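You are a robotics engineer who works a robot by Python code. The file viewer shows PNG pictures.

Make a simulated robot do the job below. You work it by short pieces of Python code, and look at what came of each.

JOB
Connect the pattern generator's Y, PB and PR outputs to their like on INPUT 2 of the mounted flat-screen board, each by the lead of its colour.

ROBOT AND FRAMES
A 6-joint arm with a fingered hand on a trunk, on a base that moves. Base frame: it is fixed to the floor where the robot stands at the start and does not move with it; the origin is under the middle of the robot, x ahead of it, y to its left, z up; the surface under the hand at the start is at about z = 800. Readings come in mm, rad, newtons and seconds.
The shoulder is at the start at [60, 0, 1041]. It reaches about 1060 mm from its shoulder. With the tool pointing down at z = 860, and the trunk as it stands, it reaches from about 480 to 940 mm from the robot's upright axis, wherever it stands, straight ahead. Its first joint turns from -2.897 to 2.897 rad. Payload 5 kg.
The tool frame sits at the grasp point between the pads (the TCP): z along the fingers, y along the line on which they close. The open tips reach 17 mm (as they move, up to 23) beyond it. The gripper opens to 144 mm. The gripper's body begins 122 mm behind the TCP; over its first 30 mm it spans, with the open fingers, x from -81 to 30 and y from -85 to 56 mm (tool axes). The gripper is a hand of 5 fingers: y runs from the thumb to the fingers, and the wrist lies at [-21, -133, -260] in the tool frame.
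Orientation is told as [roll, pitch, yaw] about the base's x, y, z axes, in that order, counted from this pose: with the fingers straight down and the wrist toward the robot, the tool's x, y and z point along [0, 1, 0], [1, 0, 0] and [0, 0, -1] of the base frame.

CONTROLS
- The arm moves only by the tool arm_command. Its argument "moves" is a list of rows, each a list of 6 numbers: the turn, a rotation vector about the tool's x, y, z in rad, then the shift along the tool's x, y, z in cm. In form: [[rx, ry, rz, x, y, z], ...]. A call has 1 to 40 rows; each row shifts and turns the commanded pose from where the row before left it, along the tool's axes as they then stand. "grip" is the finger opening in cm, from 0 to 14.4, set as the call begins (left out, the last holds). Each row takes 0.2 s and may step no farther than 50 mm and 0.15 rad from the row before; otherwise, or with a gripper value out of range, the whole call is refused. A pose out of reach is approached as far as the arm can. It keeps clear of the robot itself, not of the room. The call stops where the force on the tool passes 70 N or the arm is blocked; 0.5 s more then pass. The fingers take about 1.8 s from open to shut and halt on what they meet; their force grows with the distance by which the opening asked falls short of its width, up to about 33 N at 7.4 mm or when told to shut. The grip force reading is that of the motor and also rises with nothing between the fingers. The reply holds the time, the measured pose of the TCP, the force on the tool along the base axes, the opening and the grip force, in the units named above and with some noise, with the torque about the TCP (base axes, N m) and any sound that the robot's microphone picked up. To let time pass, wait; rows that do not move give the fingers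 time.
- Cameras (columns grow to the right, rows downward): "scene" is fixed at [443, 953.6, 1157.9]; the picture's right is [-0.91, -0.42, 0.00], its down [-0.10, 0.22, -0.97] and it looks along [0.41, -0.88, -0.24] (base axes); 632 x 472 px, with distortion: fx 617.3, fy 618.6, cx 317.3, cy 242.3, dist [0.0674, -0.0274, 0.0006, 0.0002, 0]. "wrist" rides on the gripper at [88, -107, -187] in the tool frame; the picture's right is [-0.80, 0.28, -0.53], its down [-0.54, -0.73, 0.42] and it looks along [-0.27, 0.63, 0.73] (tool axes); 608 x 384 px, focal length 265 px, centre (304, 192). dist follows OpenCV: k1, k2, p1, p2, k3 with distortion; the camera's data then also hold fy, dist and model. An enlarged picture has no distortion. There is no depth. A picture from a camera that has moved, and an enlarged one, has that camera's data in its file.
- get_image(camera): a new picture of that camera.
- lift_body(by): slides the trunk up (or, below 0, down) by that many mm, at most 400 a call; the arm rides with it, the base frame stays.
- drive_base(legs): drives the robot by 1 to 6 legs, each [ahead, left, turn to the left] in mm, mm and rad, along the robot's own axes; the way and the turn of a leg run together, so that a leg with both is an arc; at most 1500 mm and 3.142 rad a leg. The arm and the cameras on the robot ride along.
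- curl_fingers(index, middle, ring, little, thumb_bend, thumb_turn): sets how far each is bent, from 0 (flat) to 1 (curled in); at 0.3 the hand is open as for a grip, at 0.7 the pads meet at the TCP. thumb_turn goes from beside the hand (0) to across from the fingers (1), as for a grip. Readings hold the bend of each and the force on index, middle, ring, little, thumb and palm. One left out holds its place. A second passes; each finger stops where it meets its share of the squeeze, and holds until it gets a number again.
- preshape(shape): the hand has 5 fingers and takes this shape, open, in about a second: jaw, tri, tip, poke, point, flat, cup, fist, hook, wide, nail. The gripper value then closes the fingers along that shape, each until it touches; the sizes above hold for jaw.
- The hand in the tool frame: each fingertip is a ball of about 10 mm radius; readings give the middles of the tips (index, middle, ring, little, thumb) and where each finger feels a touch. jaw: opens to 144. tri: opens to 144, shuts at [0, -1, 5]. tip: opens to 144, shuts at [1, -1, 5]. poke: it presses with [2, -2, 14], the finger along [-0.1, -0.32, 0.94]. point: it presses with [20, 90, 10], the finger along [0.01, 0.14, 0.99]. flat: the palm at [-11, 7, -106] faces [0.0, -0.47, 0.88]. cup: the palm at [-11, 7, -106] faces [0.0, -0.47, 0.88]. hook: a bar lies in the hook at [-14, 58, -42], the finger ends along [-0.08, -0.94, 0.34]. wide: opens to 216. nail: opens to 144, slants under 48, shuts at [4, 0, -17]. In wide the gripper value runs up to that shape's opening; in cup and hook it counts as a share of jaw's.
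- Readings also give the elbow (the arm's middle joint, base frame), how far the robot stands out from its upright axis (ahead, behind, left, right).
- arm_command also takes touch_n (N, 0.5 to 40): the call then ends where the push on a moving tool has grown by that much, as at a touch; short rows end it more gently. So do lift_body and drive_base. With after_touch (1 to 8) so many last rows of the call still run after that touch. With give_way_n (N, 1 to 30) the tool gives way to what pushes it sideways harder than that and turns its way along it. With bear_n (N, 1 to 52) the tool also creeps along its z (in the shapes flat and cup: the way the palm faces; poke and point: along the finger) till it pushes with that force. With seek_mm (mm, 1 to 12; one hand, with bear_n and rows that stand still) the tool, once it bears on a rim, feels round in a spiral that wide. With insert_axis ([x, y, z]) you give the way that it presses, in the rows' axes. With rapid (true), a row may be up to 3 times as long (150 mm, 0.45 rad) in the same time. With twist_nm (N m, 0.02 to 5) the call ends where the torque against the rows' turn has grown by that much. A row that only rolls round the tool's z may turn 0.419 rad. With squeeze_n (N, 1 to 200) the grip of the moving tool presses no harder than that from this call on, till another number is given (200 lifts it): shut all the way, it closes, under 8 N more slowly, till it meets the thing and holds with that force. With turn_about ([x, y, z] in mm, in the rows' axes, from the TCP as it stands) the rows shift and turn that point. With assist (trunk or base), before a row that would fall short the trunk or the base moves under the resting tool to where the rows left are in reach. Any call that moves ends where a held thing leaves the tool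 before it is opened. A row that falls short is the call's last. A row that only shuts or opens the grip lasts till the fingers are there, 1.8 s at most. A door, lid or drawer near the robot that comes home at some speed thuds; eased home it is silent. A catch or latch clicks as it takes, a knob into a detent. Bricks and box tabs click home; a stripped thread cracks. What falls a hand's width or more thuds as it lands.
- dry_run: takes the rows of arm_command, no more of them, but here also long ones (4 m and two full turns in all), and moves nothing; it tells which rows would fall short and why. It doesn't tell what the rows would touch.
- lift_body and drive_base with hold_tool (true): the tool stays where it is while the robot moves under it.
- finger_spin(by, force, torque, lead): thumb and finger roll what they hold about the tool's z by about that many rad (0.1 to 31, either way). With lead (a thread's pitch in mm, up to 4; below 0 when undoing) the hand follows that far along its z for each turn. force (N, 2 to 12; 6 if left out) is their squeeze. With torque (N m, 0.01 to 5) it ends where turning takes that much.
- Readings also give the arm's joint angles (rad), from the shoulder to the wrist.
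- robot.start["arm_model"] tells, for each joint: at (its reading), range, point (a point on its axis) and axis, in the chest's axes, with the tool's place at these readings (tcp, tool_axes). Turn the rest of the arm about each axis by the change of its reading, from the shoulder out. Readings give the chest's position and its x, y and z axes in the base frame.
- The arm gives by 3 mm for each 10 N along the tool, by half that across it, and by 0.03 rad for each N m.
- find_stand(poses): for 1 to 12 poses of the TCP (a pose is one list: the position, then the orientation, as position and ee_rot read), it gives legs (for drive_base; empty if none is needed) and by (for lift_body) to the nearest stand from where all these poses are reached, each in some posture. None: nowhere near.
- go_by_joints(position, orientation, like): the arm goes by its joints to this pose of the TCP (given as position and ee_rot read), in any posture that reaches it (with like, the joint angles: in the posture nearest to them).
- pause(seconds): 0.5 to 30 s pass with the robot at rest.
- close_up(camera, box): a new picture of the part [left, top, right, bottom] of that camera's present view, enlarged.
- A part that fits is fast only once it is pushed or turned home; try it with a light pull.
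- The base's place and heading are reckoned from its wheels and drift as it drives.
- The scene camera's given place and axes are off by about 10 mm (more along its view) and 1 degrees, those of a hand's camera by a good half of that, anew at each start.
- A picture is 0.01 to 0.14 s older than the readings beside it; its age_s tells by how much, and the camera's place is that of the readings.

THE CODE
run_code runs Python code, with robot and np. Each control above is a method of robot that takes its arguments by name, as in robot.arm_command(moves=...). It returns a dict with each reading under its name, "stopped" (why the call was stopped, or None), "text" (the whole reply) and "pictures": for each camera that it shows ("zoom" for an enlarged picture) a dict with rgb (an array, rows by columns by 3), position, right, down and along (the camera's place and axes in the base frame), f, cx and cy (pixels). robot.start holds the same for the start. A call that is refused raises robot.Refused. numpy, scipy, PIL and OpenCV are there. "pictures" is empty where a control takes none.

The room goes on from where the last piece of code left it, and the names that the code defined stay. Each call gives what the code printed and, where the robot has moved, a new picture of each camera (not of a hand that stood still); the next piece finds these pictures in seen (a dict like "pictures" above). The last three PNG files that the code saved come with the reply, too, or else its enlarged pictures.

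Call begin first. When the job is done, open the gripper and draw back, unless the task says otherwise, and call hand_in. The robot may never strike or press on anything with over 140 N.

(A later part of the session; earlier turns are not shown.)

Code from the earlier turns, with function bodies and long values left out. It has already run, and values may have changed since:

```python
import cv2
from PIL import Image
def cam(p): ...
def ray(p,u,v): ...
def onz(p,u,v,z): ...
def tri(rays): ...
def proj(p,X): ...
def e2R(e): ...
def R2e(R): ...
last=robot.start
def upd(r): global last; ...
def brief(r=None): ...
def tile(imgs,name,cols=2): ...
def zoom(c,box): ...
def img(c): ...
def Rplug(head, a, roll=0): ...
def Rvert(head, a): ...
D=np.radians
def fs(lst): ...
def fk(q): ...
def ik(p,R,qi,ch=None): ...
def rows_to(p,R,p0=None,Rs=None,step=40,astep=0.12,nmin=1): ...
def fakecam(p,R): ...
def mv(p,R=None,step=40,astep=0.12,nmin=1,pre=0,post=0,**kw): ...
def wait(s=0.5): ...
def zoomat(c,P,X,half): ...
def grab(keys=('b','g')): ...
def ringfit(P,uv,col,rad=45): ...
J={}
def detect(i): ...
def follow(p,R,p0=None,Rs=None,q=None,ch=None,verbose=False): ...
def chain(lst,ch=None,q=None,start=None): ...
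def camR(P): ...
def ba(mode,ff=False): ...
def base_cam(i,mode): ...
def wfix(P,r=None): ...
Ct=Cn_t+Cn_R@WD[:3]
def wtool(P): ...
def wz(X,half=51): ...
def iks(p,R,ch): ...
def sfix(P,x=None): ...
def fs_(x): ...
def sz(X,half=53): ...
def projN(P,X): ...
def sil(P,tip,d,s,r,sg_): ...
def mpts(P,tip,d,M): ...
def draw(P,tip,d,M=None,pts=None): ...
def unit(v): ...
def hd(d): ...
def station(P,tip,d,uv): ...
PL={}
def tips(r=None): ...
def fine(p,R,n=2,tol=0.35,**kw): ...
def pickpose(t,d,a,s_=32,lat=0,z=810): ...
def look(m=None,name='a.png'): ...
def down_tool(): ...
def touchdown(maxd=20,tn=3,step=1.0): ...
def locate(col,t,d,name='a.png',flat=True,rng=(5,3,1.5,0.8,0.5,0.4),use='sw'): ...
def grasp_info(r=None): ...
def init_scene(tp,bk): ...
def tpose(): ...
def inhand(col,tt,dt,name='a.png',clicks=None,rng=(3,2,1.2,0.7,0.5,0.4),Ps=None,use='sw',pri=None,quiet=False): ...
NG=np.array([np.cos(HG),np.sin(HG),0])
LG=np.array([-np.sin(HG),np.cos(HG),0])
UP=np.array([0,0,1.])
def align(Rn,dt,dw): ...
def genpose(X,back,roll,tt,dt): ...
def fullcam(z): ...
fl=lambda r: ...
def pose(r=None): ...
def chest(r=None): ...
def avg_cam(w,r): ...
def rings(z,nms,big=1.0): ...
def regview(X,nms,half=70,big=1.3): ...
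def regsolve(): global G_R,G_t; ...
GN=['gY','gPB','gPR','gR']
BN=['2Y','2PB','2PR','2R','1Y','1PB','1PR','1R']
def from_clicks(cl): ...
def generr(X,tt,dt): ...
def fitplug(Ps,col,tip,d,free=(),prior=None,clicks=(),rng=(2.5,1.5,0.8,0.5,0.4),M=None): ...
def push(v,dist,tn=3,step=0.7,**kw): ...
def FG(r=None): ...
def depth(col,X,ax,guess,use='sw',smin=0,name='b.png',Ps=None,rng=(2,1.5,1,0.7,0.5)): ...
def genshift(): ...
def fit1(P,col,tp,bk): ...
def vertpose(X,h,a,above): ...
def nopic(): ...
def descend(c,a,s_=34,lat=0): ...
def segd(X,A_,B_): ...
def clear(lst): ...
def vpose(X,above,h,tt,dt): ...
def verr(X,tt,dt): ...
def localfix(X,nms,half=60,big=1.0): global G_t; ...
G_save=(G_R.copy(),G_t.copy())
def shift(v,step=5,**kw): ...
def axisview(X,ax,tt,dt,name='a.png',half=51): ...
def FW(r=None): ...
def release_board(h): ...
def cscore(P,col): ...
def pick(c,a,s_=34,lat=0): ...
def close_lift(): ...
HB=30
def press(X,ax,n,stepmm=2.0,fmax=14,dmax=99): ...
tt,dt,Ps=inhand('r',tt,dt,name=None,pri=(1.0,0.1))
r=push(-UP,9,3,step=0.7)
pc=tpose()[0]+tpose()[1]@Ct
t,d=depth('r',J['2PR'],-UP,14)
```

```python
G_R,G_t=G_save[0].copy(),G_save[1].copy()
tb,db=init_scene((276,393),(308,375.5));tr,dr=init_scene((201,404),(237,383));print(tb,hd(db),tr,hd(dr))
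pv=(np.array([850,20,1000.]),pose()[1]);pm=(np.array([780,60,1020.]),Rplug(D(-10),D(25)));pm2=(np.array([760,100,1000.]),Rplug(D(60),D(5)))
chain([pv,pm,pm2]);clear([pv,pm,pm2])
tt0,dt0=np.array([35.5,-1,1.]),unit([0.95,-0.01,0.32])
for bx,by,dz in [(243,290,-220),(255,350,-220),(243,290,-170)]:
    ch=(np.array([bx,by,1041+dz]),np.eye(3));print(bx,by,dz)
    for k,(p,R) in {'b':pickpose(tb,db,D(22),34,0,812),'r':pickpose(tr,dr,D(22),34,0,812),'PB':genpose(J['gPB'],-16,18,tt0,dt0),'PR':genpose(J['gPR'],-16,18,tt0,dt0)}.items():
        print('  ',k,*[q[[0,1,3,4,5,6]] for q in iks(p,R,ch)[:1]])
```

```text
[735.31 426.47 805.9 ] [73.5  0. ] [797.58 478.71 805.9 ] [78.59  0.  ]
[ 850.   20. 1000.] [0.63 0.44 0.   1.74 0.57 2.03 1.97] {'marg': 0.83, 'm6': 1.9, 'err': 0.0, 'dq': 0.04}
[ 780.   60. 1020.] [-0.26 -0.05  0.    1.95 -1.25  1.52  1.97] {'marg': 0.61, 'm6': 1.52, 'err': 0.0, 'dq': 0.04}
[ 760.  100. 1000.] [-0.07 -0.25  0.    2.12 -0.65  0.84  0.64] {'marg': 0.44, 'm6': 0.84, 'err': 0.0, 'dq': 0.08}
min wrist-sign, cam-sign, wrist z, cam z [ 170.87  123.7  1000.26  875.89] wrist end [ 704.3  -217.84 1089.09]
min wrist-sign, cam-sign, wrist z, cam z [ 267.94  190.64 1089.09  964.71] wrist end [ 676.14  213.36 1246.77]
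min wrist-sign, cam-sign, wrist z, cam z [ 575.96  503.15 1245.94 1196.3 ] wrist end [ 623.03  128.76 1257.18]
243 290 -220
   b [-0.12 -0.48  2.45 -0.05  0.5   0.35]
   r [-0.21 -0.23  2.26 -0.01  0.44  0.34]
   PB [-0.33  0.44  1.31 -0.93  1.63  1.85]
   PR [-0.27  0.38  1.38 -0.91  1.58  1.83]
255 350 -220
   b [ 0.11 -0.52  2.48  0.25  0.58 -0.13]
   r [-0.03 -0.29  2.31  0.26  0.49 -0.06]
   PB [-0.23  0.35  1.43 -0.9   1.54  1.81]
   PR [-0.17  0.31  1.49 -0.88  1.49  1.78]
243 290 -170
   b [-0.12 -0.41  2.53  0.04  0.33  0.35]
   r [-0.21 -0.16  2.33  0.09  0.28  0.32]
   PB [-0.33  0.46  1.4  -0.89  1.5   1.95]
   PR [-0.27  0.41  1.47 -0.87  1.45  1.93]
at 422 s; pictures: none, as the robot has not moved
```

```python
for w_ in (pv,pm,pm2):
    r=mv(*w_,step=30)
    if r['stopped']: break
brief()
r=upd(robot.drive_base(legs=[[26,178,0]]));brief();print(r['robot x, y, heading'])
r=upd(robot.lift_body(by=-170,hold_tool=True));brief();print(r['chest position'],r['joint angles'])
REG=[]
vs=[([800,330,930],Rplug(D(60),D(15))),([745,350,875],Rplug(D(73.5),D(22)))]
chain(vs)
for p,R in vs:
    mv(p,R,step=25);wait(0.6);z=regview(J['gPB'],GN,60,1.6);regsolve()
upd(robot.arm_command(moves=[[0]*6],grip=2.2))
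t,d=locate('b',tb,db);PL['bA']=(t,d)
```

```text
t 431.4 stop None pos [758.1, 99.9, 1000.6] rot [0.079, -0.001, -0.522] F [0.6, -0.3, 0.3] T [-0.03, 0.01, 0.01] gap 25.0 gf 0.1 ff [0.0, 0.1, 0.0, 0.0, 0.0, 0.0]
t 433.2 stop None pos [785.9, 274.7, 1000.3] rot [0.083, -0.004, -0.525] F [-0.5, -0.6, -0.1] T [0.01, 0.05, 0.0] gap 25.0 gf 0.1 ff [0.0, 0.0, 0.0, 0.0, 0.1, 0.1]
[233.2, 285.9, -0.011]
t 436.4 stop None pos [787.0, 273.1, 1001.6] rot [0.082, -0.004, -0.523] F [-0.4, 0.4, -0.5] T [-0.03, -0.03, 0.01] gap 25.0 gf 0.1 ff [0.0, 0.1, 0.0, 0.0, 0.1, 0.0]
[233.2, 284.0, 820.6] [-0.065, -0.244, 0.0, 1.703, -0.679, 1.302, 0.304]
[800 330 930] [-0.12 -0.28  0.    1.94 -0.52  0.98  0.57] {'marg': 0.63, 'm6': 0.98, 'err': 0.0, 'dq': 0.07}
[745 350 875] [ 0.02 -0.45  0.    2.23  0.03  0.75  0.07] {'marg': 0.34, 'm6': 0.75, 'err': 0.0, 'dq': 0.11}
seen [('gPB', array([-0.3,  0.3])), ('gPR', array([-0.4,  0.4]))]
G [-0.51 -0.68  0.01] 0.11 rms 0.04
seen [('gPB', array([ 1.1, -0.2])), ('gPR', array([ 1. , -0.1]))]
G [-0.69 -0.19 -0.01] 0.16 rms 0.38
b [735.42 424.6  805.52] [76.29 -0.21] [28, 37]
at 441 s; pictures: scene, wrist, a.png
```

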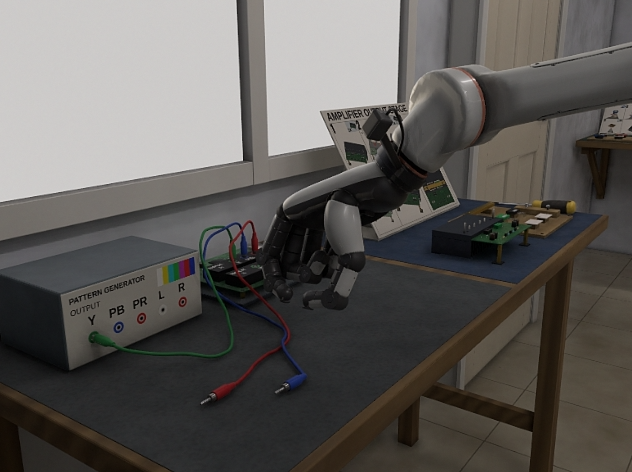

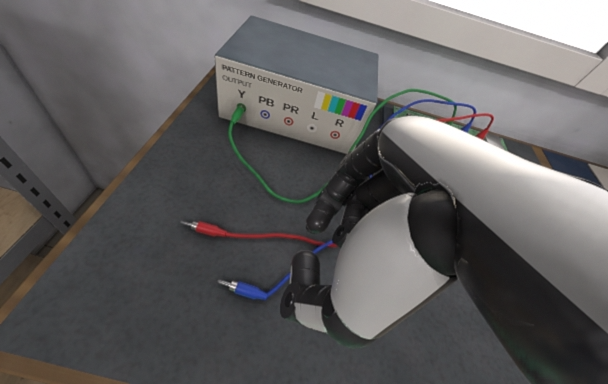

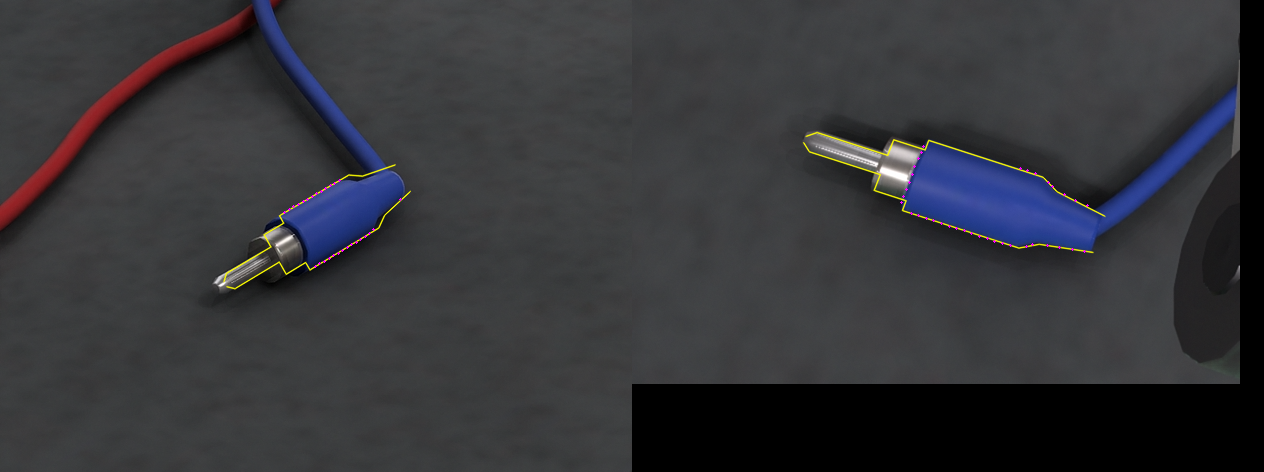

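```python
descend('bA',21,34.5)
z2=wz(np.mean(tips(),0));Image.fromarray(z2['rgb']).save('b.png')
if pose()[0][2]<797.5:
    ok=close_lift();print(ok)
    tt,dt,Ps=inhand('b',np.array([35,-1,1.8]),unit([0.94,-0.02,0.34]),pri=(1.5,0.15))
```

```text
t 447.8 stop None pos [740.1, 360.6, 840.0] rot [0.381, 0.001, -0.282] F [0.3, 0.2, 0.7] T [-0.04, 0.04, 0.0] gap 22.2 gf 0.1 ff [0.1, 0.0, 0.0, 0.0, 0.1, 0.1]
[759.72 351.58 856.18] [716.22 362.76 856.91] None
at 448 s; pictures: scene, wrist, b.png
```

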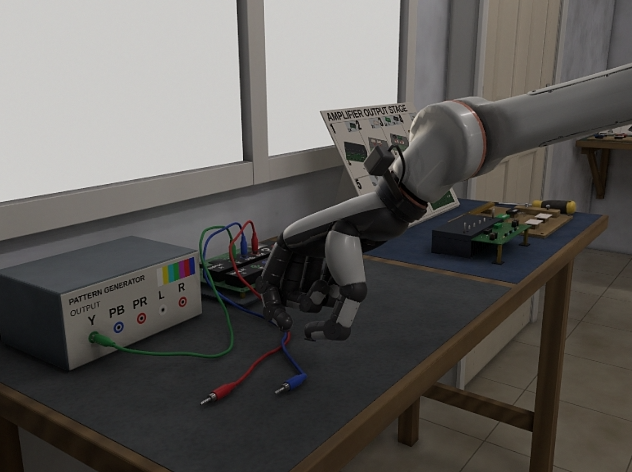

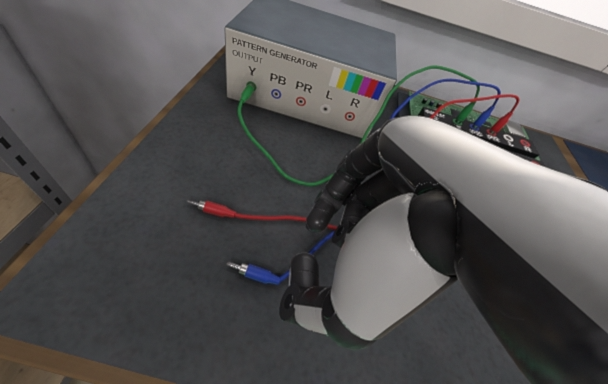

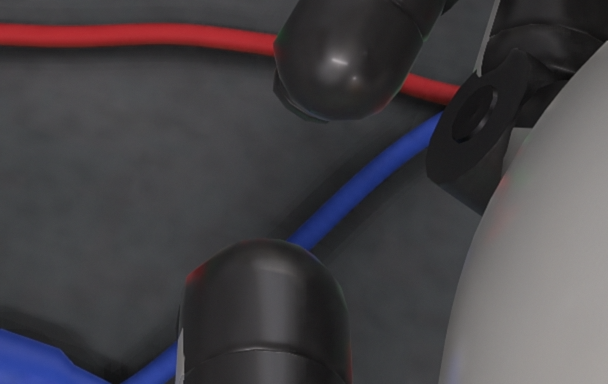

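```python
print(last['text'])
t,d=PL['bA'];p,R=pickpose(t,d,D(21),34.5,0,812)
print(robot.dry_run(moves=rows_to(p,R,step=10))['text']);nopic()
```

```text
time_s: 447.8
position: [740.1, 360.6, 840.0]
ee_rot: [0.381, 0.001, -0.282]
wrist_force: [0.3, 0.2, 0.7]
torque: [-0.04, 0.04, 0.0]
finger_gap: 22.2
grip_force: 0.1
shape: nail
bend: [0.72, 0.93, 0.95, 0.96, 0.49, 1.0]
finger forces: [0.1, 0.0, 0.0, 0.0, 0.1, 0.1]
fingertips: [[3.9, 21.7, -15.9], [-12.3, -5.7, -67.1], [-36.0, -10.2, -77.9], [-52.2, -12.4, -87.0], [3.0, -23.2, -17.0]]
joint angles: [-0.014, -0.449, 0.0, 2.316, 0.052, 0.646, 0.108]
elbow: [174.7, 282.9, 1157.5]
joints allow a turn about the tool's z of: [3.84, 0.0]
trunk travel left (down, up): [-229.0, 361.0]
robot x, y, heading: [233.2, 286.0, -0.011]
stands out: [583.0, 319.0, 319.0, 319.0]
chest position: [232.9, 284.0, 820.6]
chest axes: [[1.0, -0.0081, -0.0001], [0.0081, 1.0, -0.0004], [0.0001, 0.0004, 1.0]]
every row is in reach
fingertips at the last pose, as now bent (base frame): [[750.0, 387.0, 812.0], [715.0, 362.0, 854.0], [705.0, 337.0, 856.0], [699.0, 320.0, 858.0], [706.0, 397.0, 813.0]]
at 448 s; pictures: scene, wrist, n.png
```

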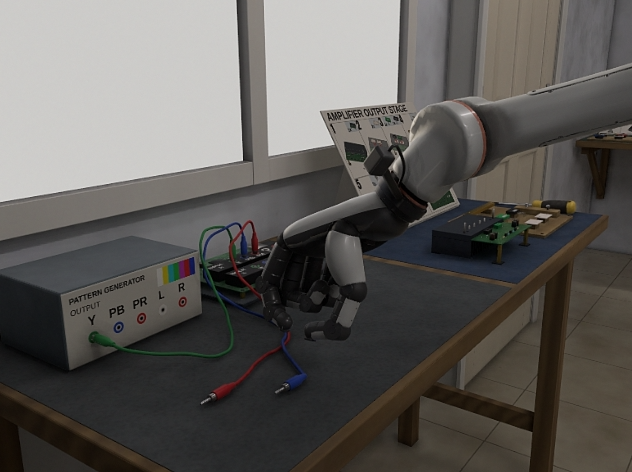

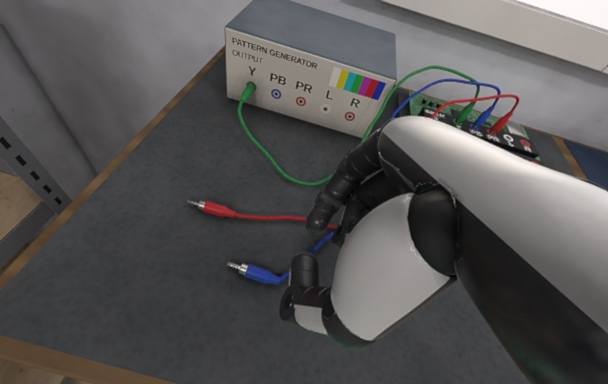

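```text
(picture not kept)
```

```python
def mv(p,R=None,step=40,astep=0.12,nmin=1,pre=0,post=0,**kw):
    if R is None: R=pose()[1]
    rows=[[0.]*6]*pre+rows_to(p,R,step=step,astep=astep,nmin=nmin)+[[0.]*6]*post
    while rows:
        r=upd(robot.arm_command(moves=rows[:40],**kw));rows=rows[40:]
        if r['stopped']: print('STOPPED',r['stopped']);return r
    if np.linalg.norm(pose()[0]-p)>7:
        print('SHORT',pose()[0],np.array(p));print(r['text']);raise RuntimeError('fell short')
    return r
t,d=PL['bA'];p,R=pickpose(t,d,D(21),34.5,0,826)
mv(p+UP*14,R,step=10);brief()
```

```text
SHORT [735.85 370.06 835.19] [728.46 393.55 823.25]
time_s: 448.5
position: [736.5, 370.9, 835.2]
ee_rot: [0.377, -0.002, -0.265]
wrist_force: [-1.4, 0.4, 0.7]
torque: [0.01, -0.01, 0.01]
finger_gap: 22.2
grip_force: 0.1
shape: nail
bend: [0.72, 0.93, 0.95, 0.96, 0.49, 1.0]
finger forces: [0.0, 0.0, 0.0, 0.0, 0.1, 0.0]
fingertips: [[3.9, 21.7, -15.9], [-12.3, -5.7, -67.1], [-36.0, -10.2, -77.9], [-52.2, -12.4, -87.0], [3.0, -23.2, -17.0]]
joint angles: [-0.047, -0.45, 0.0, 2.33, 0.037, 0.628, 0.138]
elbow: [175.3, 279.9, 1156.6]
out of reach, approached as far as the arm can: row 2 (row 2: the arm would meet the robot's body; short by 8.0 mm and 0.0 rad)
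joints allow a turn about the tool's z of: [3.84, 0.0]
trunk travel left (down, up): [-229.0, 361.0]
robot x, y, heading: [233.2, 286.0, -0.011]
stands out: [580.0, 319.0, 319.0, 319.0]
chest position: [233.0, 284.1, 820.6]
chest axes: [[1.0, -0.0081, -0.0002], [0.0081, 1.0, -0.0005], [0.0002, 0.0005, 1.0]]
Traceback (most recent call last):
  File "code95", line 12, in <module>
    mv(p+UP*14,R,step=10);brief()
    ~~^^^^^^^^^^^^^^^^^^^
  File "code95", line 9, in mv
    print('SHORT',pose()[0],np.array(p));print(r['text']);raise RuntimeError('fell short')
                                                          ^^^^^^^^^^^^^^^^^^^^^^^^^^^^^^^^
RuntimeError: fell short
at 449 s; pictures: scene, wrist
```

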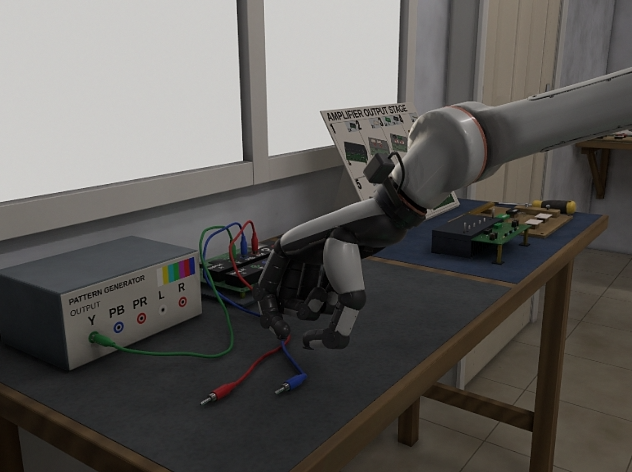

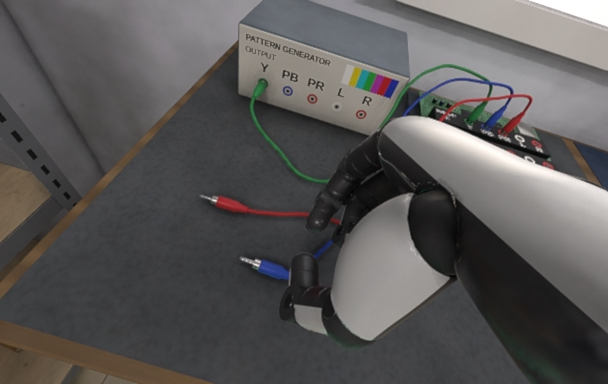

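```python
p,R=pose();mv(p+[12,-5,15],R)
r=upd(robot.drive_base(legs=[[-35,0,0]],hold_tool=True));brief();print(r['joint angles'],r['robot x, y, heading'])
REG=[];wait(0.5);z=regview(J['gPR'],GN,60,1.6);regsolve()
t,d=locate('b',*PL['bA']);PL['bA']=(t,d)
p,R=pickpose(t,d,D(21),34.5,0,812);chain([(p+UP*26,R),(p,R)])
```

```text
t 450.5 stop None pos [748.6, 364.9, 849.0] rot [0.377, 0.002, -0.264] F [0.2, -0.2, 0.3] T [-0.01, 0.0, 0.0] gap 22.2 gf 0.1 ff [0.0, 0.0, 0.0, 0.0, 0.1, 0.0]
[-0.019, -0.314, 0.0, 2.19, 0.068, 0.642, 0.086] [199.7, 284.8, -0.008]
seen [('gPB', array([-0.2,  0.6])), ('gPR', array([-0.2,  0.7])), ('gR', array([-0.4,  1. ]))]
G [ 0.51 -0.43  0.11] 0.42 rms 0.1
b [735.52 423.93 805.26] [76.6  -0.06] [29, 48]
[728.73 392.84 821.25] [-0.11 -0.34  0.    2.28  0.    0.56  0.22] {'marg': 0.28, 'm6': 0.56, 'err': 0.0, 'dq': 0.05}
[728.73 392.84 795.25] [-0.11 -0.32  0.    2.33  0.05  0.48  0.22] {'marg': 0.24, 'm6': 0.48, 'err': 0.0, 'dq': 0.04}
at 451 s; pictures: scene, wrist, a.png
```

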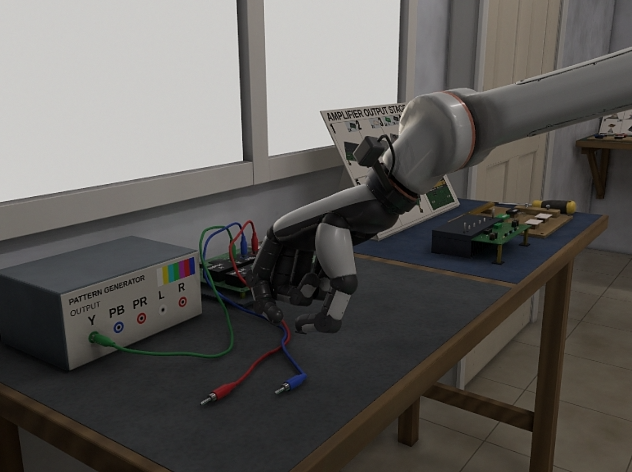

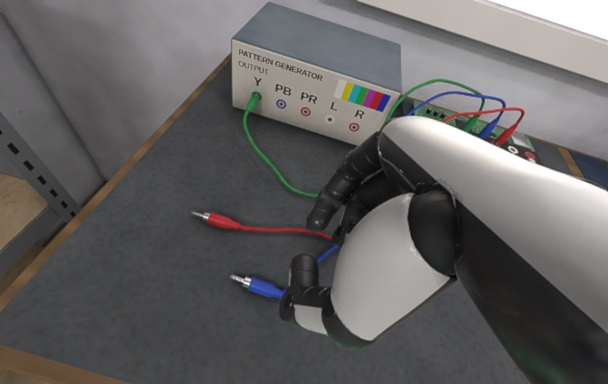

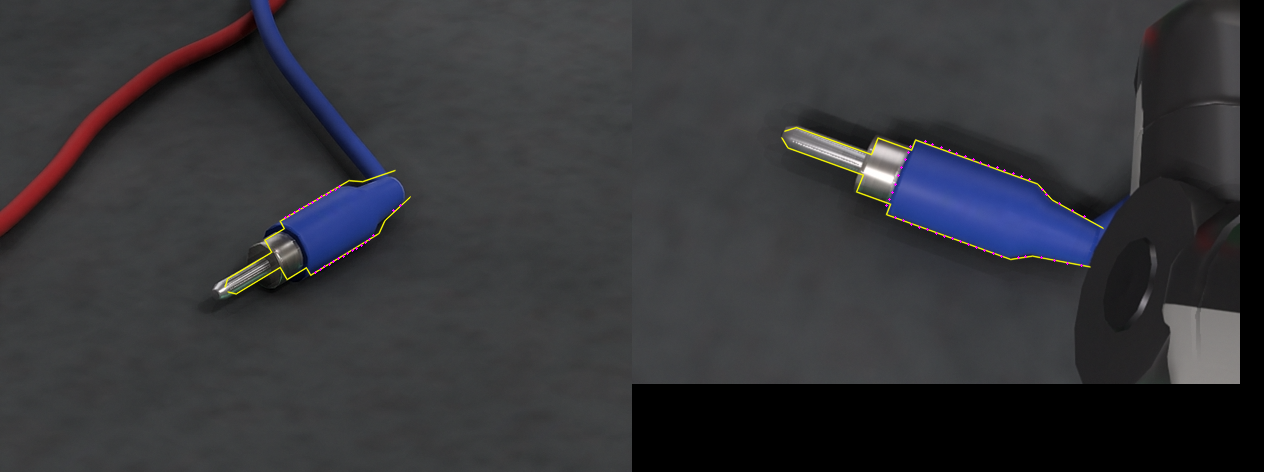

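```python
descend('bA',21,34.5)
z2=wz(np.mean(tips(),0));Image.fromarray(z2['rgb']).save('b.png')
if pose()[0][2]<797.5:
    ok=close_lift();print(ok)
    tt,dt,Ps=inhand('b',np.array([35,-1,1.8]),unit([0.94,-0.02,0.34]),pri=(0.7,0.1),use='w')
```

```text
t 458.9 stop stopped in row 19: the force on the tool changed by as much as was asked; the commanded pose now lies on the row's line, as far along as the tool got pos [727.6, 393.3, 794.9] rot [0.363, 0.0, -0.241] F [0.6, 0.5, 1.1] T [0.03, 0.01, 0.01] gap 22.8 gf 0.1 ff [0.1, 0.0, 0.1, 0.0, 0.4, 0.0]
[748.49 384.17 811.26] [706.11 393.09 813.39] [None, None, None, None, [-2.1, -14.6, -7.7]]
gap 4.2 gf 5.1 ff [3.4, 0.0, 0.1, 0.1, 3.6, 0.0] tips [4.2, 10.2, -16.7] [4.4, -14.9, -17.7] touch [[4.0, 4.3, -13.0], None, None, None, [2.0, -7.4, -12.9]] F [-0.82, 0.04, 3.11] pos [727.6, 393.2, 794.9]
gap 2.7 gf 2.7 ff [2.4, 0.0, 0.0, 0.0, 2.5, 0.0] tips [4.6, 11.6, -15.4] [2.4, -13.6, -18.7] touch [[3.2, 2.9, -13.0], None, None, None, [3.8, -5.6, -10.6]] F [0.22, -0.07, -0.06] pos [726.0, 393.8, 809.2]
gap 2.9 gf 5.6 ff [4.6, 0.1, 0.1, 0.1, 4.5, 0.1] tips [4.9, 11.6, -16.2] [2.4, -13.6, -18.7] touch [[1.8, 2.6, -10.2], None, None, None, [3.4, -6.6, -9.9]] F [0.04, -0.3, -0.02] pos [726.0, 393.7, 809.1]
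gap 2.7 gf 9.0 ff [7.0, 0.1, 0.0, 0.0, 7.1, 0.1] tips [5.0, 10.3, -16.0] [2.4, -13.6, -18.7] touch [[0.9, 3.1, -9.6], None, None, None, [1.3, -5.7, -10.7]] F [0.03, 0.03, -0.08] pos [726.0, 393.7, 809.1]
True
world [732.9  424.7  820.21] [78.64  1.58] tool [36.13 -1.55  1.33] [ 0.94 -0.04  0.33] a 19.2 [25]
at 467 s; pictures: scene, wrist, b.png, a.png
```

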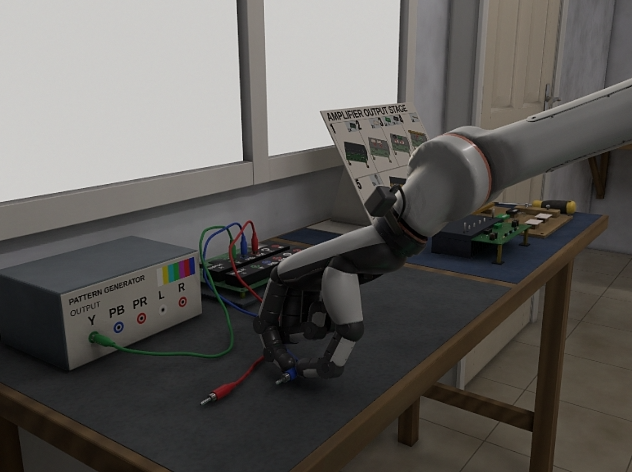

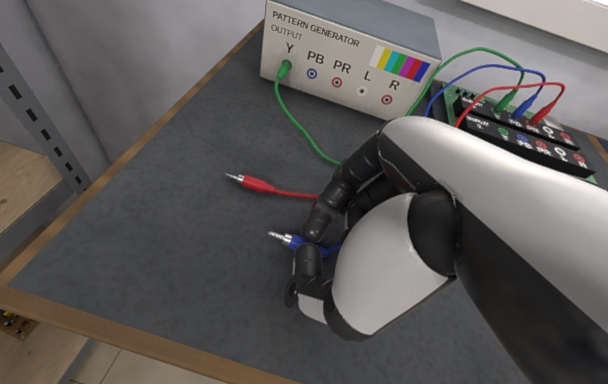

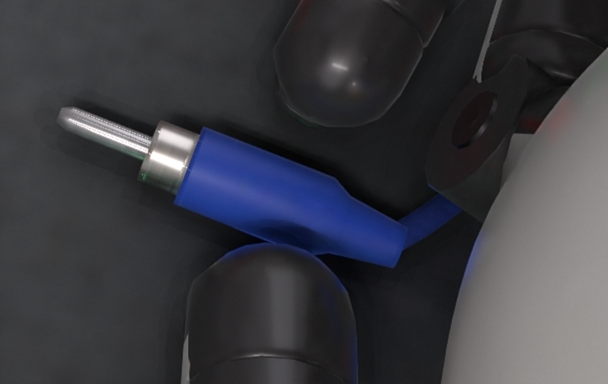

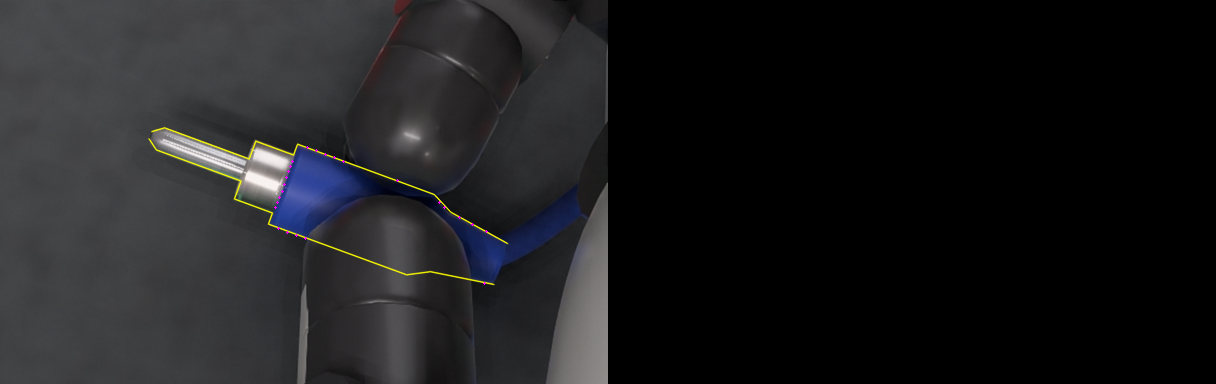

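```python
p0,Rs=pose()
w0=(p0+[10,0,45],Rs);w1=(np.array([830,410,865.]),Rplug(D(40),D(19),D(5)))
w2=genpose(J['gPB']+UP*12,50,18,tt,dt);w3=genpose(J['gPB'],-17,18,tt,dt)
chain([w0,w1,w2,w3])
for w_ in (w0,w1):
    r=mv(*w_,step=12,astep=0.07)
    if r['stopped']: break
wait(0.5);grasp_info()
REG=[];z=regview(J['gPR'],GN,70,1.6);regsolve()
tt,dt,Ps=inhand('b',tt,dt,name='a.png',pri=(1.5,0.15))
```

```text
[736.24 391.52 854.21] [-0.11 -0.34  0.    2.2  -0.04  0.66  0.21] {'marg': 0.29, 'm6': 0.57, 'err': 0.0, 'dq': 0.05}
[830. 410. 865.] [-0.34 -0.01  0.    1.82 -0.83  1.07  1.3 ] {'marg': 0.38, 'm6': 0.66, 'err': 0.0, 'dq': 0.13}
[891.56 421.96 834.95] [-0.38  0.4   0.    1.33 -0.96  1.69  1.89] {'marg': 0.76, 'm6': 1.1, 'err': 0.0, 'dq': 0.05}
[957.36 409.33 822.95] [-0.33  0.59  0.    1.07 -0.97  1.74  1.79] {'marg': 1.04, 'm6': 1.7, 'err': 0.0, 'dq': 0.07}
gap 1.1 gf 8.6 ff [8.5, 0.1, 0.0, 0.0, 8.4, 0.1] tips [5.3, 9.4, -15.7] [4.1, -13.5, -17.9] touch [[4.1, 2.5, -11.1], None, None, None, [3.4, -5.6, -10.0]] F [0.1, -0.33, -0.1] pos [831.9, 411.7, 865.5]
seen [('gPB', array([ 0.5, -1.1])), ('gPR', array([ 0.2, -1.2])), ('gR', array([-0.4, -1.2]))]
G [-0.82  0.46  0.18] 0.17 rms 0.17
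world [857.19 432.5  874.7 ] [39.62  0.55] tool [36.25  0.11  2.38] [ 0.95 -0.01  0.31] a 18.2 [5, 25]
at 471 s; pictures: scene, wrist, a.png
```

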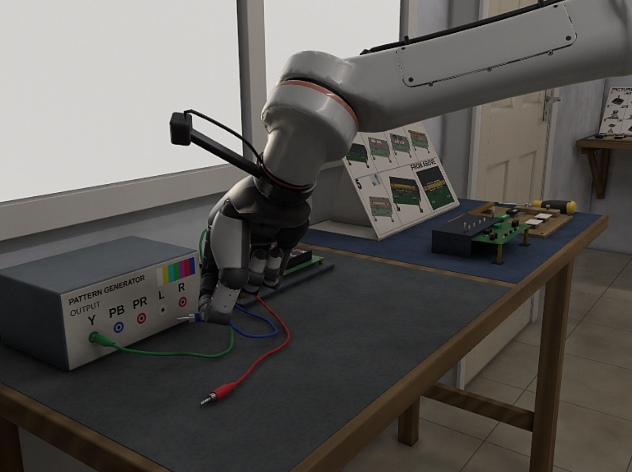

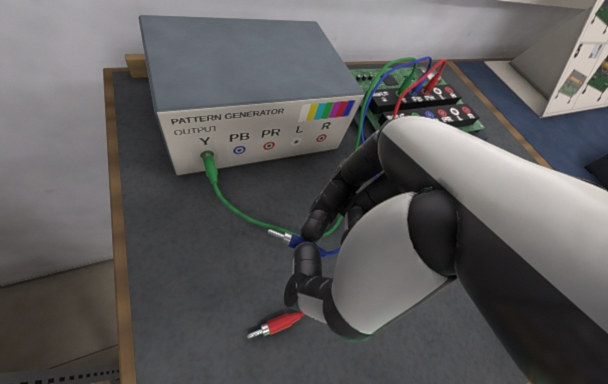

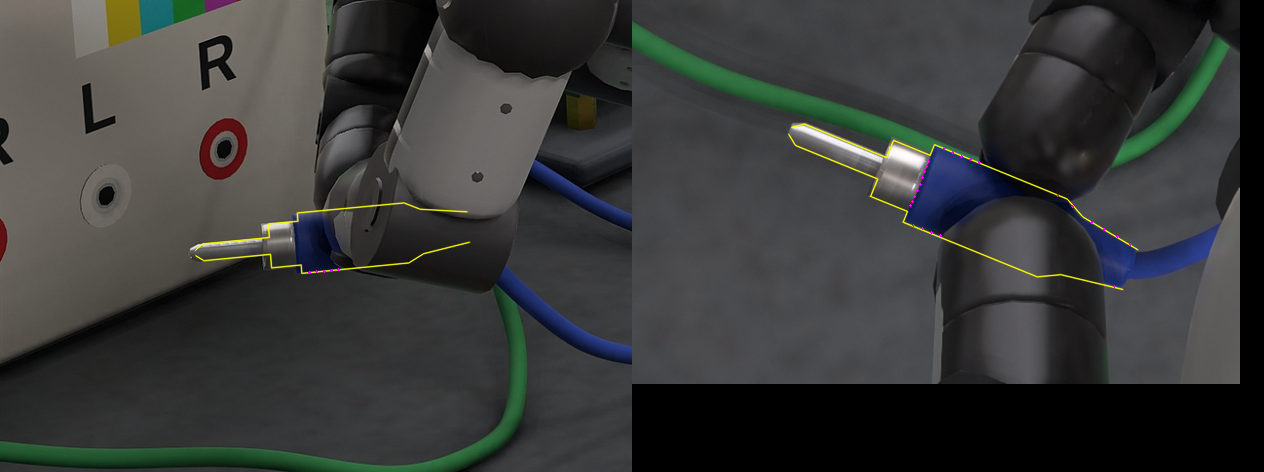

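```python
tt,dt,Ps=inhand('b',tt,dt,name=None,pri=(2.0,0.15),Ps=Ps,clicks=[(0,0,(189,253)),(1,0,(788.5-632,127.5))],rng=(1,0.7,0.5))
print('grip pt',tt-34*dt)
w2=genpose(J['gPB']+UP*8,45,18,tt,dt);r=mv(*w2,step=12,astep=0.07);wait(0.6);grasp_info()
localfix(J['gPR'],GN,70,1.3)
p,R=tpose();t=p+R@tt;z1=sz(t-NG*20);z2=wz(t-NG*5);tile([draw(z1,t,R@dt),draw(z2,t,R@dt)],'a.png')
```

```text
world [858.18 432.82 874.59] [39.31  0.51] tool [37.14  0.5   2.77] [ 0.95 -0.    0.31] a 18.2 [15, 15]
grip pt [ 4.84  0.53 -7.85]
gap 2.5 gf 8.8 ff [8.1, 0.0, 0.0, 0.1, 7.2, 0.0] tips [4.6, 11.0, -16.2] [5.2, -13.8, -18.3] touch [[3.7, 3.3, -11.7], None, None, None, [3.0, -5.9, -11.2]] F [-0.16, 0.09, -0.54] pos [895.0, 420.4, 830.9]
localfix ['gPB', 'gPR'] [1.47 0.4  0.52] rms 0.07
at 475 s; pictures: scene, wrist, a.png
```

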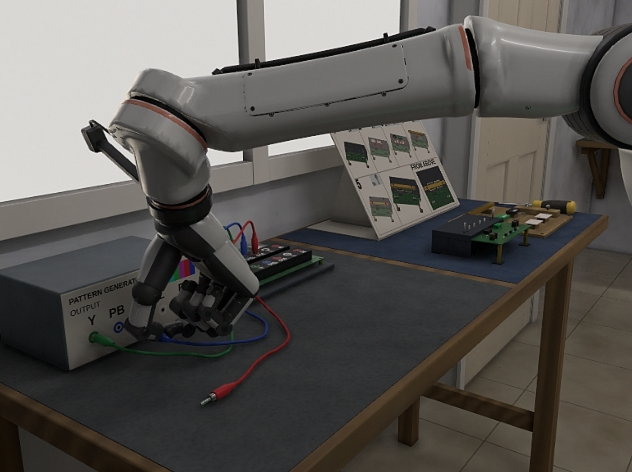

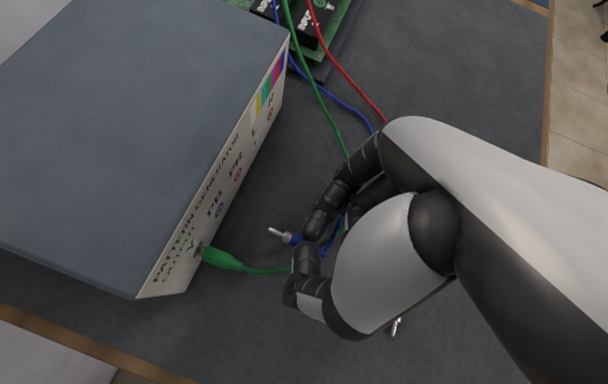

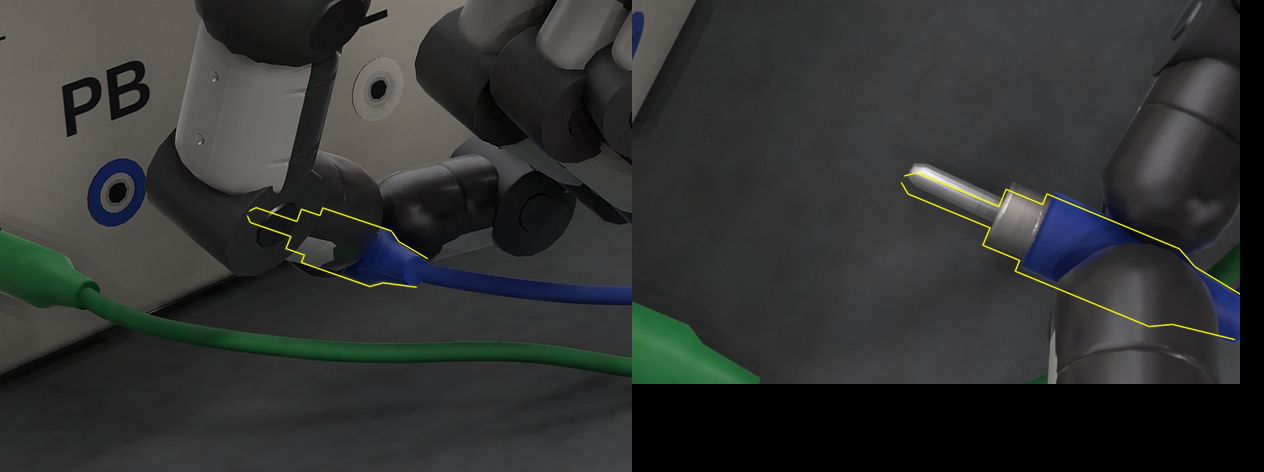

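```python
p,R=tpose();t=p+R@tt
z1=sz(t-NG*35);z1['smin']=37;z2=wz(t-R@dt*26)
tile([np.clip(z1['rgb']*1.6,0,255).astype(np.uint8),z2['rgb']],'b.png')
tt2,dt2,Ps=inhand('b',tt,dt,name='a.png',pri=(1.0,0.1),Ps=[z1,z2],rng=(2,1.5,1,0.7,0.5,0.4));print('grip pt',tt2-34*dt2)
generr(J['gPB'],tt2,dt2)
```

```text
world [929.05 411.44 841.84] [-12.76   1.36] tool [37.21  1.51  0.8 ] [0.96 0.03 0.28] a 16.1 [14, 25]
grip pt [ 4.56  0.45 -8.65]
tip rel: ahead -45.78 left -0.27 up 8.67 | dir left -1.9 up 1.4 deg
at 475 s; pictures: b.png, a.png
```

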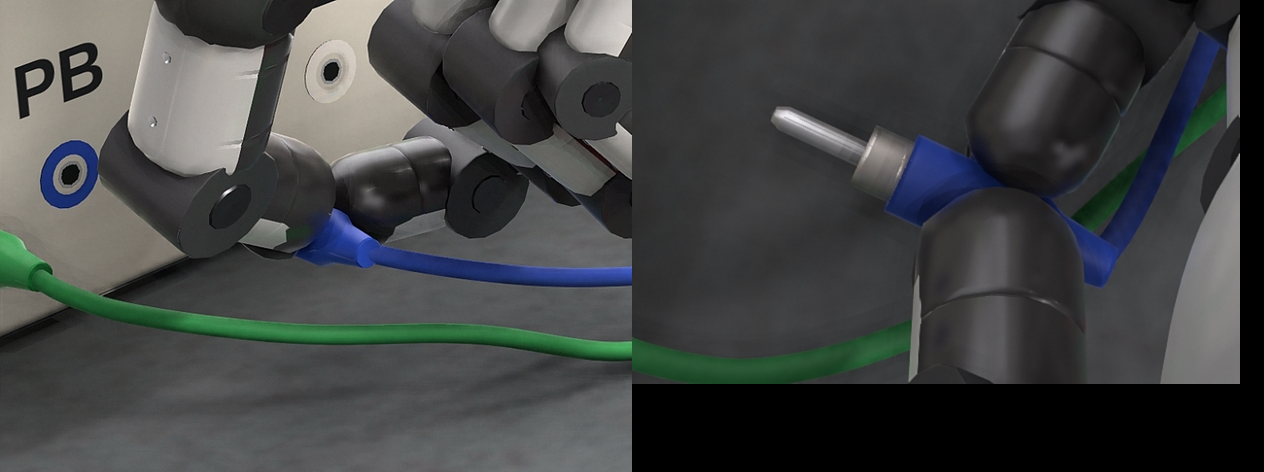

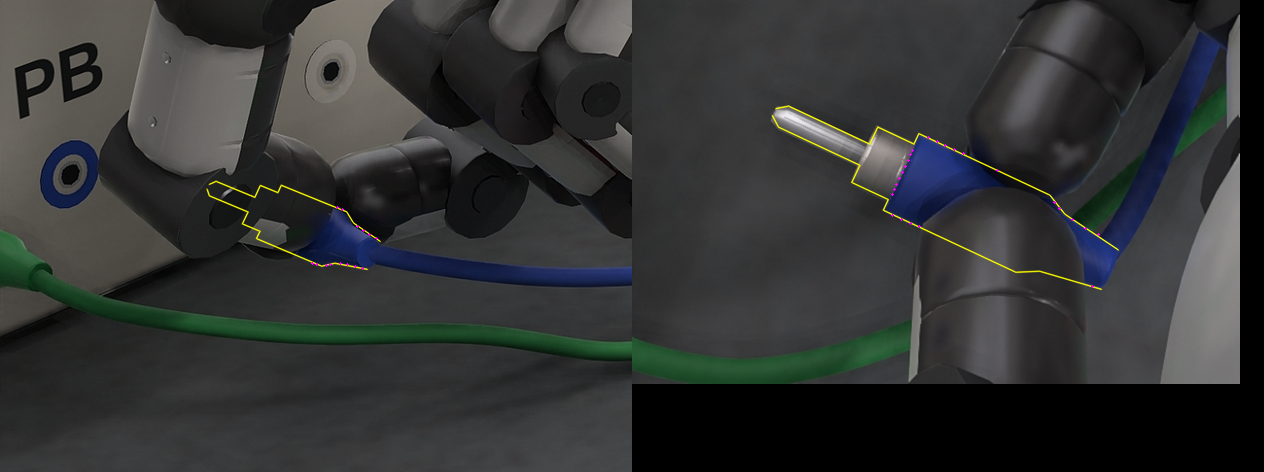

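```python
tt,dt=tt2,dt2
r=mv(*genpose(J['gPB']+UP*3,25,18,tt,dt),step=6,touch_n=3)
r=mv(*genpose(J['gPB'],8,18,tt,dt),step=3,touch_n=3);wait(0.6);grasp_info()
def genmeasure(col,jn,tt,dt,fix=True):
    if fix: localfix(J[jn]-LG*18,GN,60,1.3)
    p,R=tpose();t=p+R@tt
    z1=sz(t-NG*35);z1['smin']=37;z2=wz(t-R@dt*16)
    tt2,dt2,Ps=inhand(col,tt,dt,name=None,pri=(1.0,0.05),Ps=[z1,z2],rng=(1.5,1,0.7,0.5,0.4))
    p,R=tpose();ims=[draw(z,p+R@tt2,R@dt2) for z in Ps]
    for z,im in zip(Ps,ims):
        for k in (0,5,10):
            u,v=proj(z,J[jn]-NG*k);cv2.circle(im,(int(u),int(v)),1,(255,0,255),-1)
    tile([np.clip(im*1.4,0,255).astype(np.uint8) for im in ims],'a.png');return tt2,dt2,generr(J[jn],tt2,dt2)
tt,dt,e=genmeasure('b','gPB',tt,dt)
```

```text
gap 1.7 gf 9.2 ff [6.7, 0.0, 0.1, 0.1, 6.8, 0.0] tips [4.6, 11.0, -16.2] [3.1, -12.7, -17.8] touch [[3.2, 2.7, -11.1], None, None, None, [4.4, -5.3, -12.7]] F [-0.17, -0.28, -0.09] pos [930.6, 414.2, 823.9]
no rings
world [964.5  406.36 832.44] [-9.03  1.04] tool [36.37  0.87  1.78] [0.96 0.   0.27] a 15.7 [12, 23]
tip rel: ahead -10.01 left 1.42 up -0.73 | dir left 1.8 up 1.0 deg
at 478 s; pictures: scene, wrist, a.png
```

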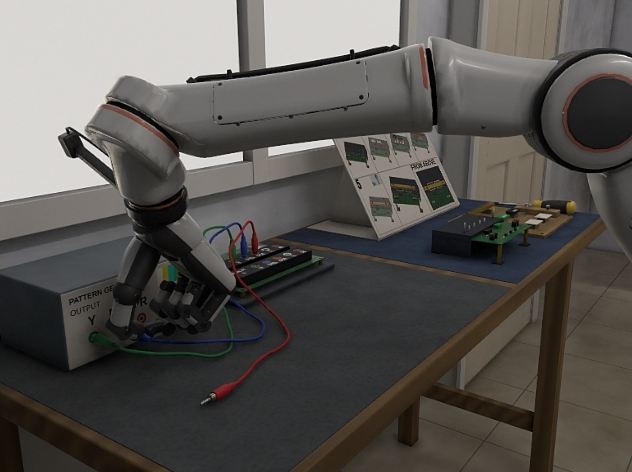

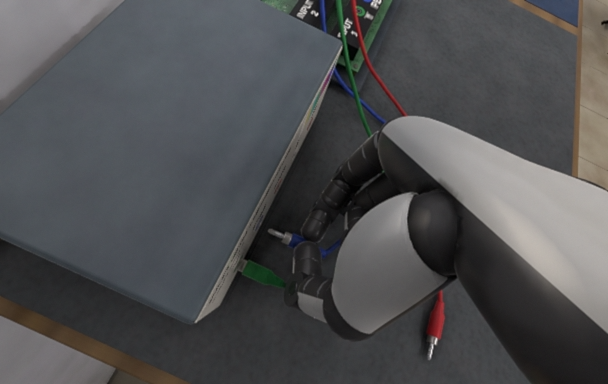

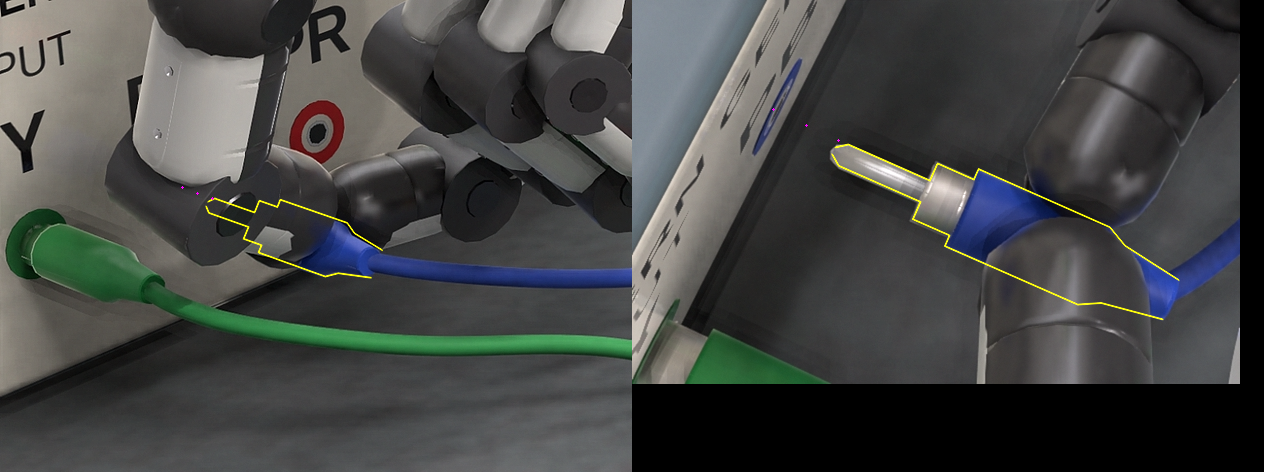

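```python
r=shift(NG*6.5-LG*1.9+UP*0.7,step=1.5,touch_n=3);print(r['stopped']);wait(0.5)
tt,dt,e=genmeasure('b','gPB',tt,dt,fix=False)
```

```text
None
world [970.76 401.87 832.64] [-8.58  1.8 ] tool [36.36  0.73  1.81] [ 0.96 -0.01  0.26] a 15.1 [9, 23]
tip rel: ahead -3.02 left -1.80 up -0.52 | dir left 2.3 up 1.8 deg
at 480 s; pictures: scene, wrist, a.png
```

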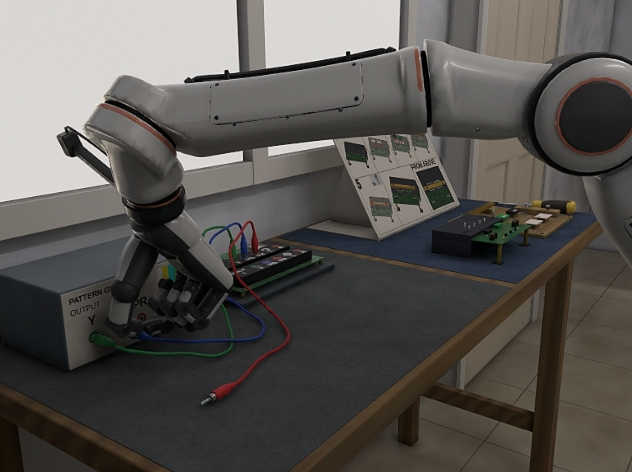

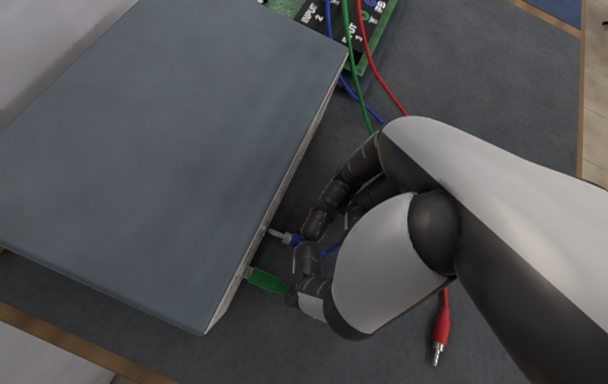

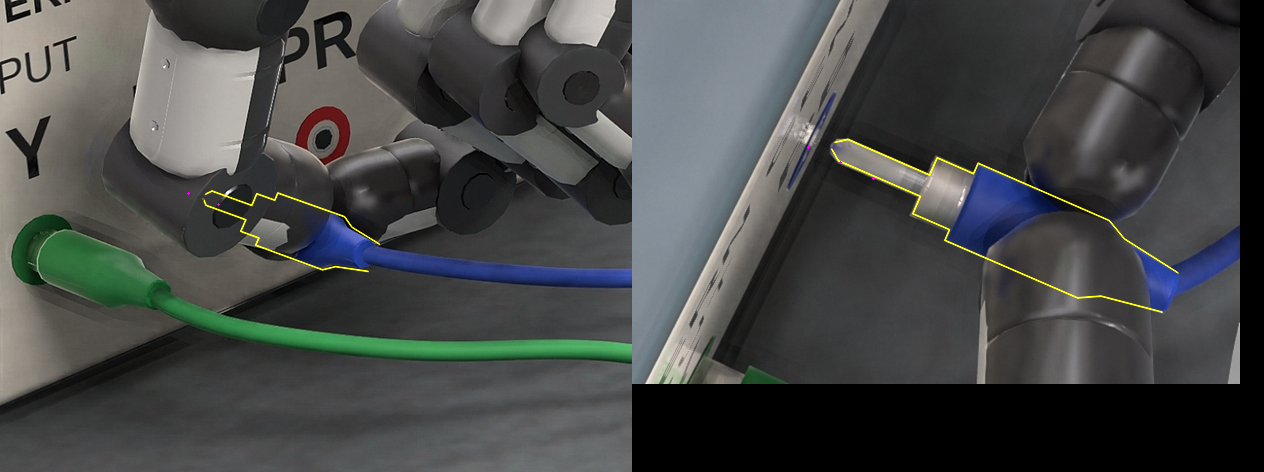

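```python
shift(UP*0.3+LG*0.2)
r=push(NG,8,3,step=0.6);print(r['stopped']);wait(0.5);generr(J['gPB'],tt,dt);print(FG());grasp_info()
z1=sz(J['gPB']-NG*25);z2=wz(J['gPB']-NG*15);tile([np.clip(z['rgb']*1.4,0,255).astype(np.uint8) for z in (z1,z2)],'a.png')
```

```text
stopped in row 14: the force on the tool changed by as much as was asked; the commanded pose now lies on the row's line, as far along as the tool got
tip rel: ahead 4.89 left -1.43 up -0.68 | dir left 2.1 up 1.7 deg
[ 0.62 -1.99 -1.82]
gap 0.4 gf 20.1 ff [18.7, 0.1, 0.1, 0.0, 16.7, 0.1] tips [7.4, 10.2, -14.7] [1.7, -13.2, -17.7] touch [[8.4, 3.3, -8.7], None, None, None, [1.2, -4.9, -10.5]] F [0.23, -2.07, -1.82] pos [944.4, 408.8, 824.0]
at 485 s; pictures: scene, wrist, a.png
```

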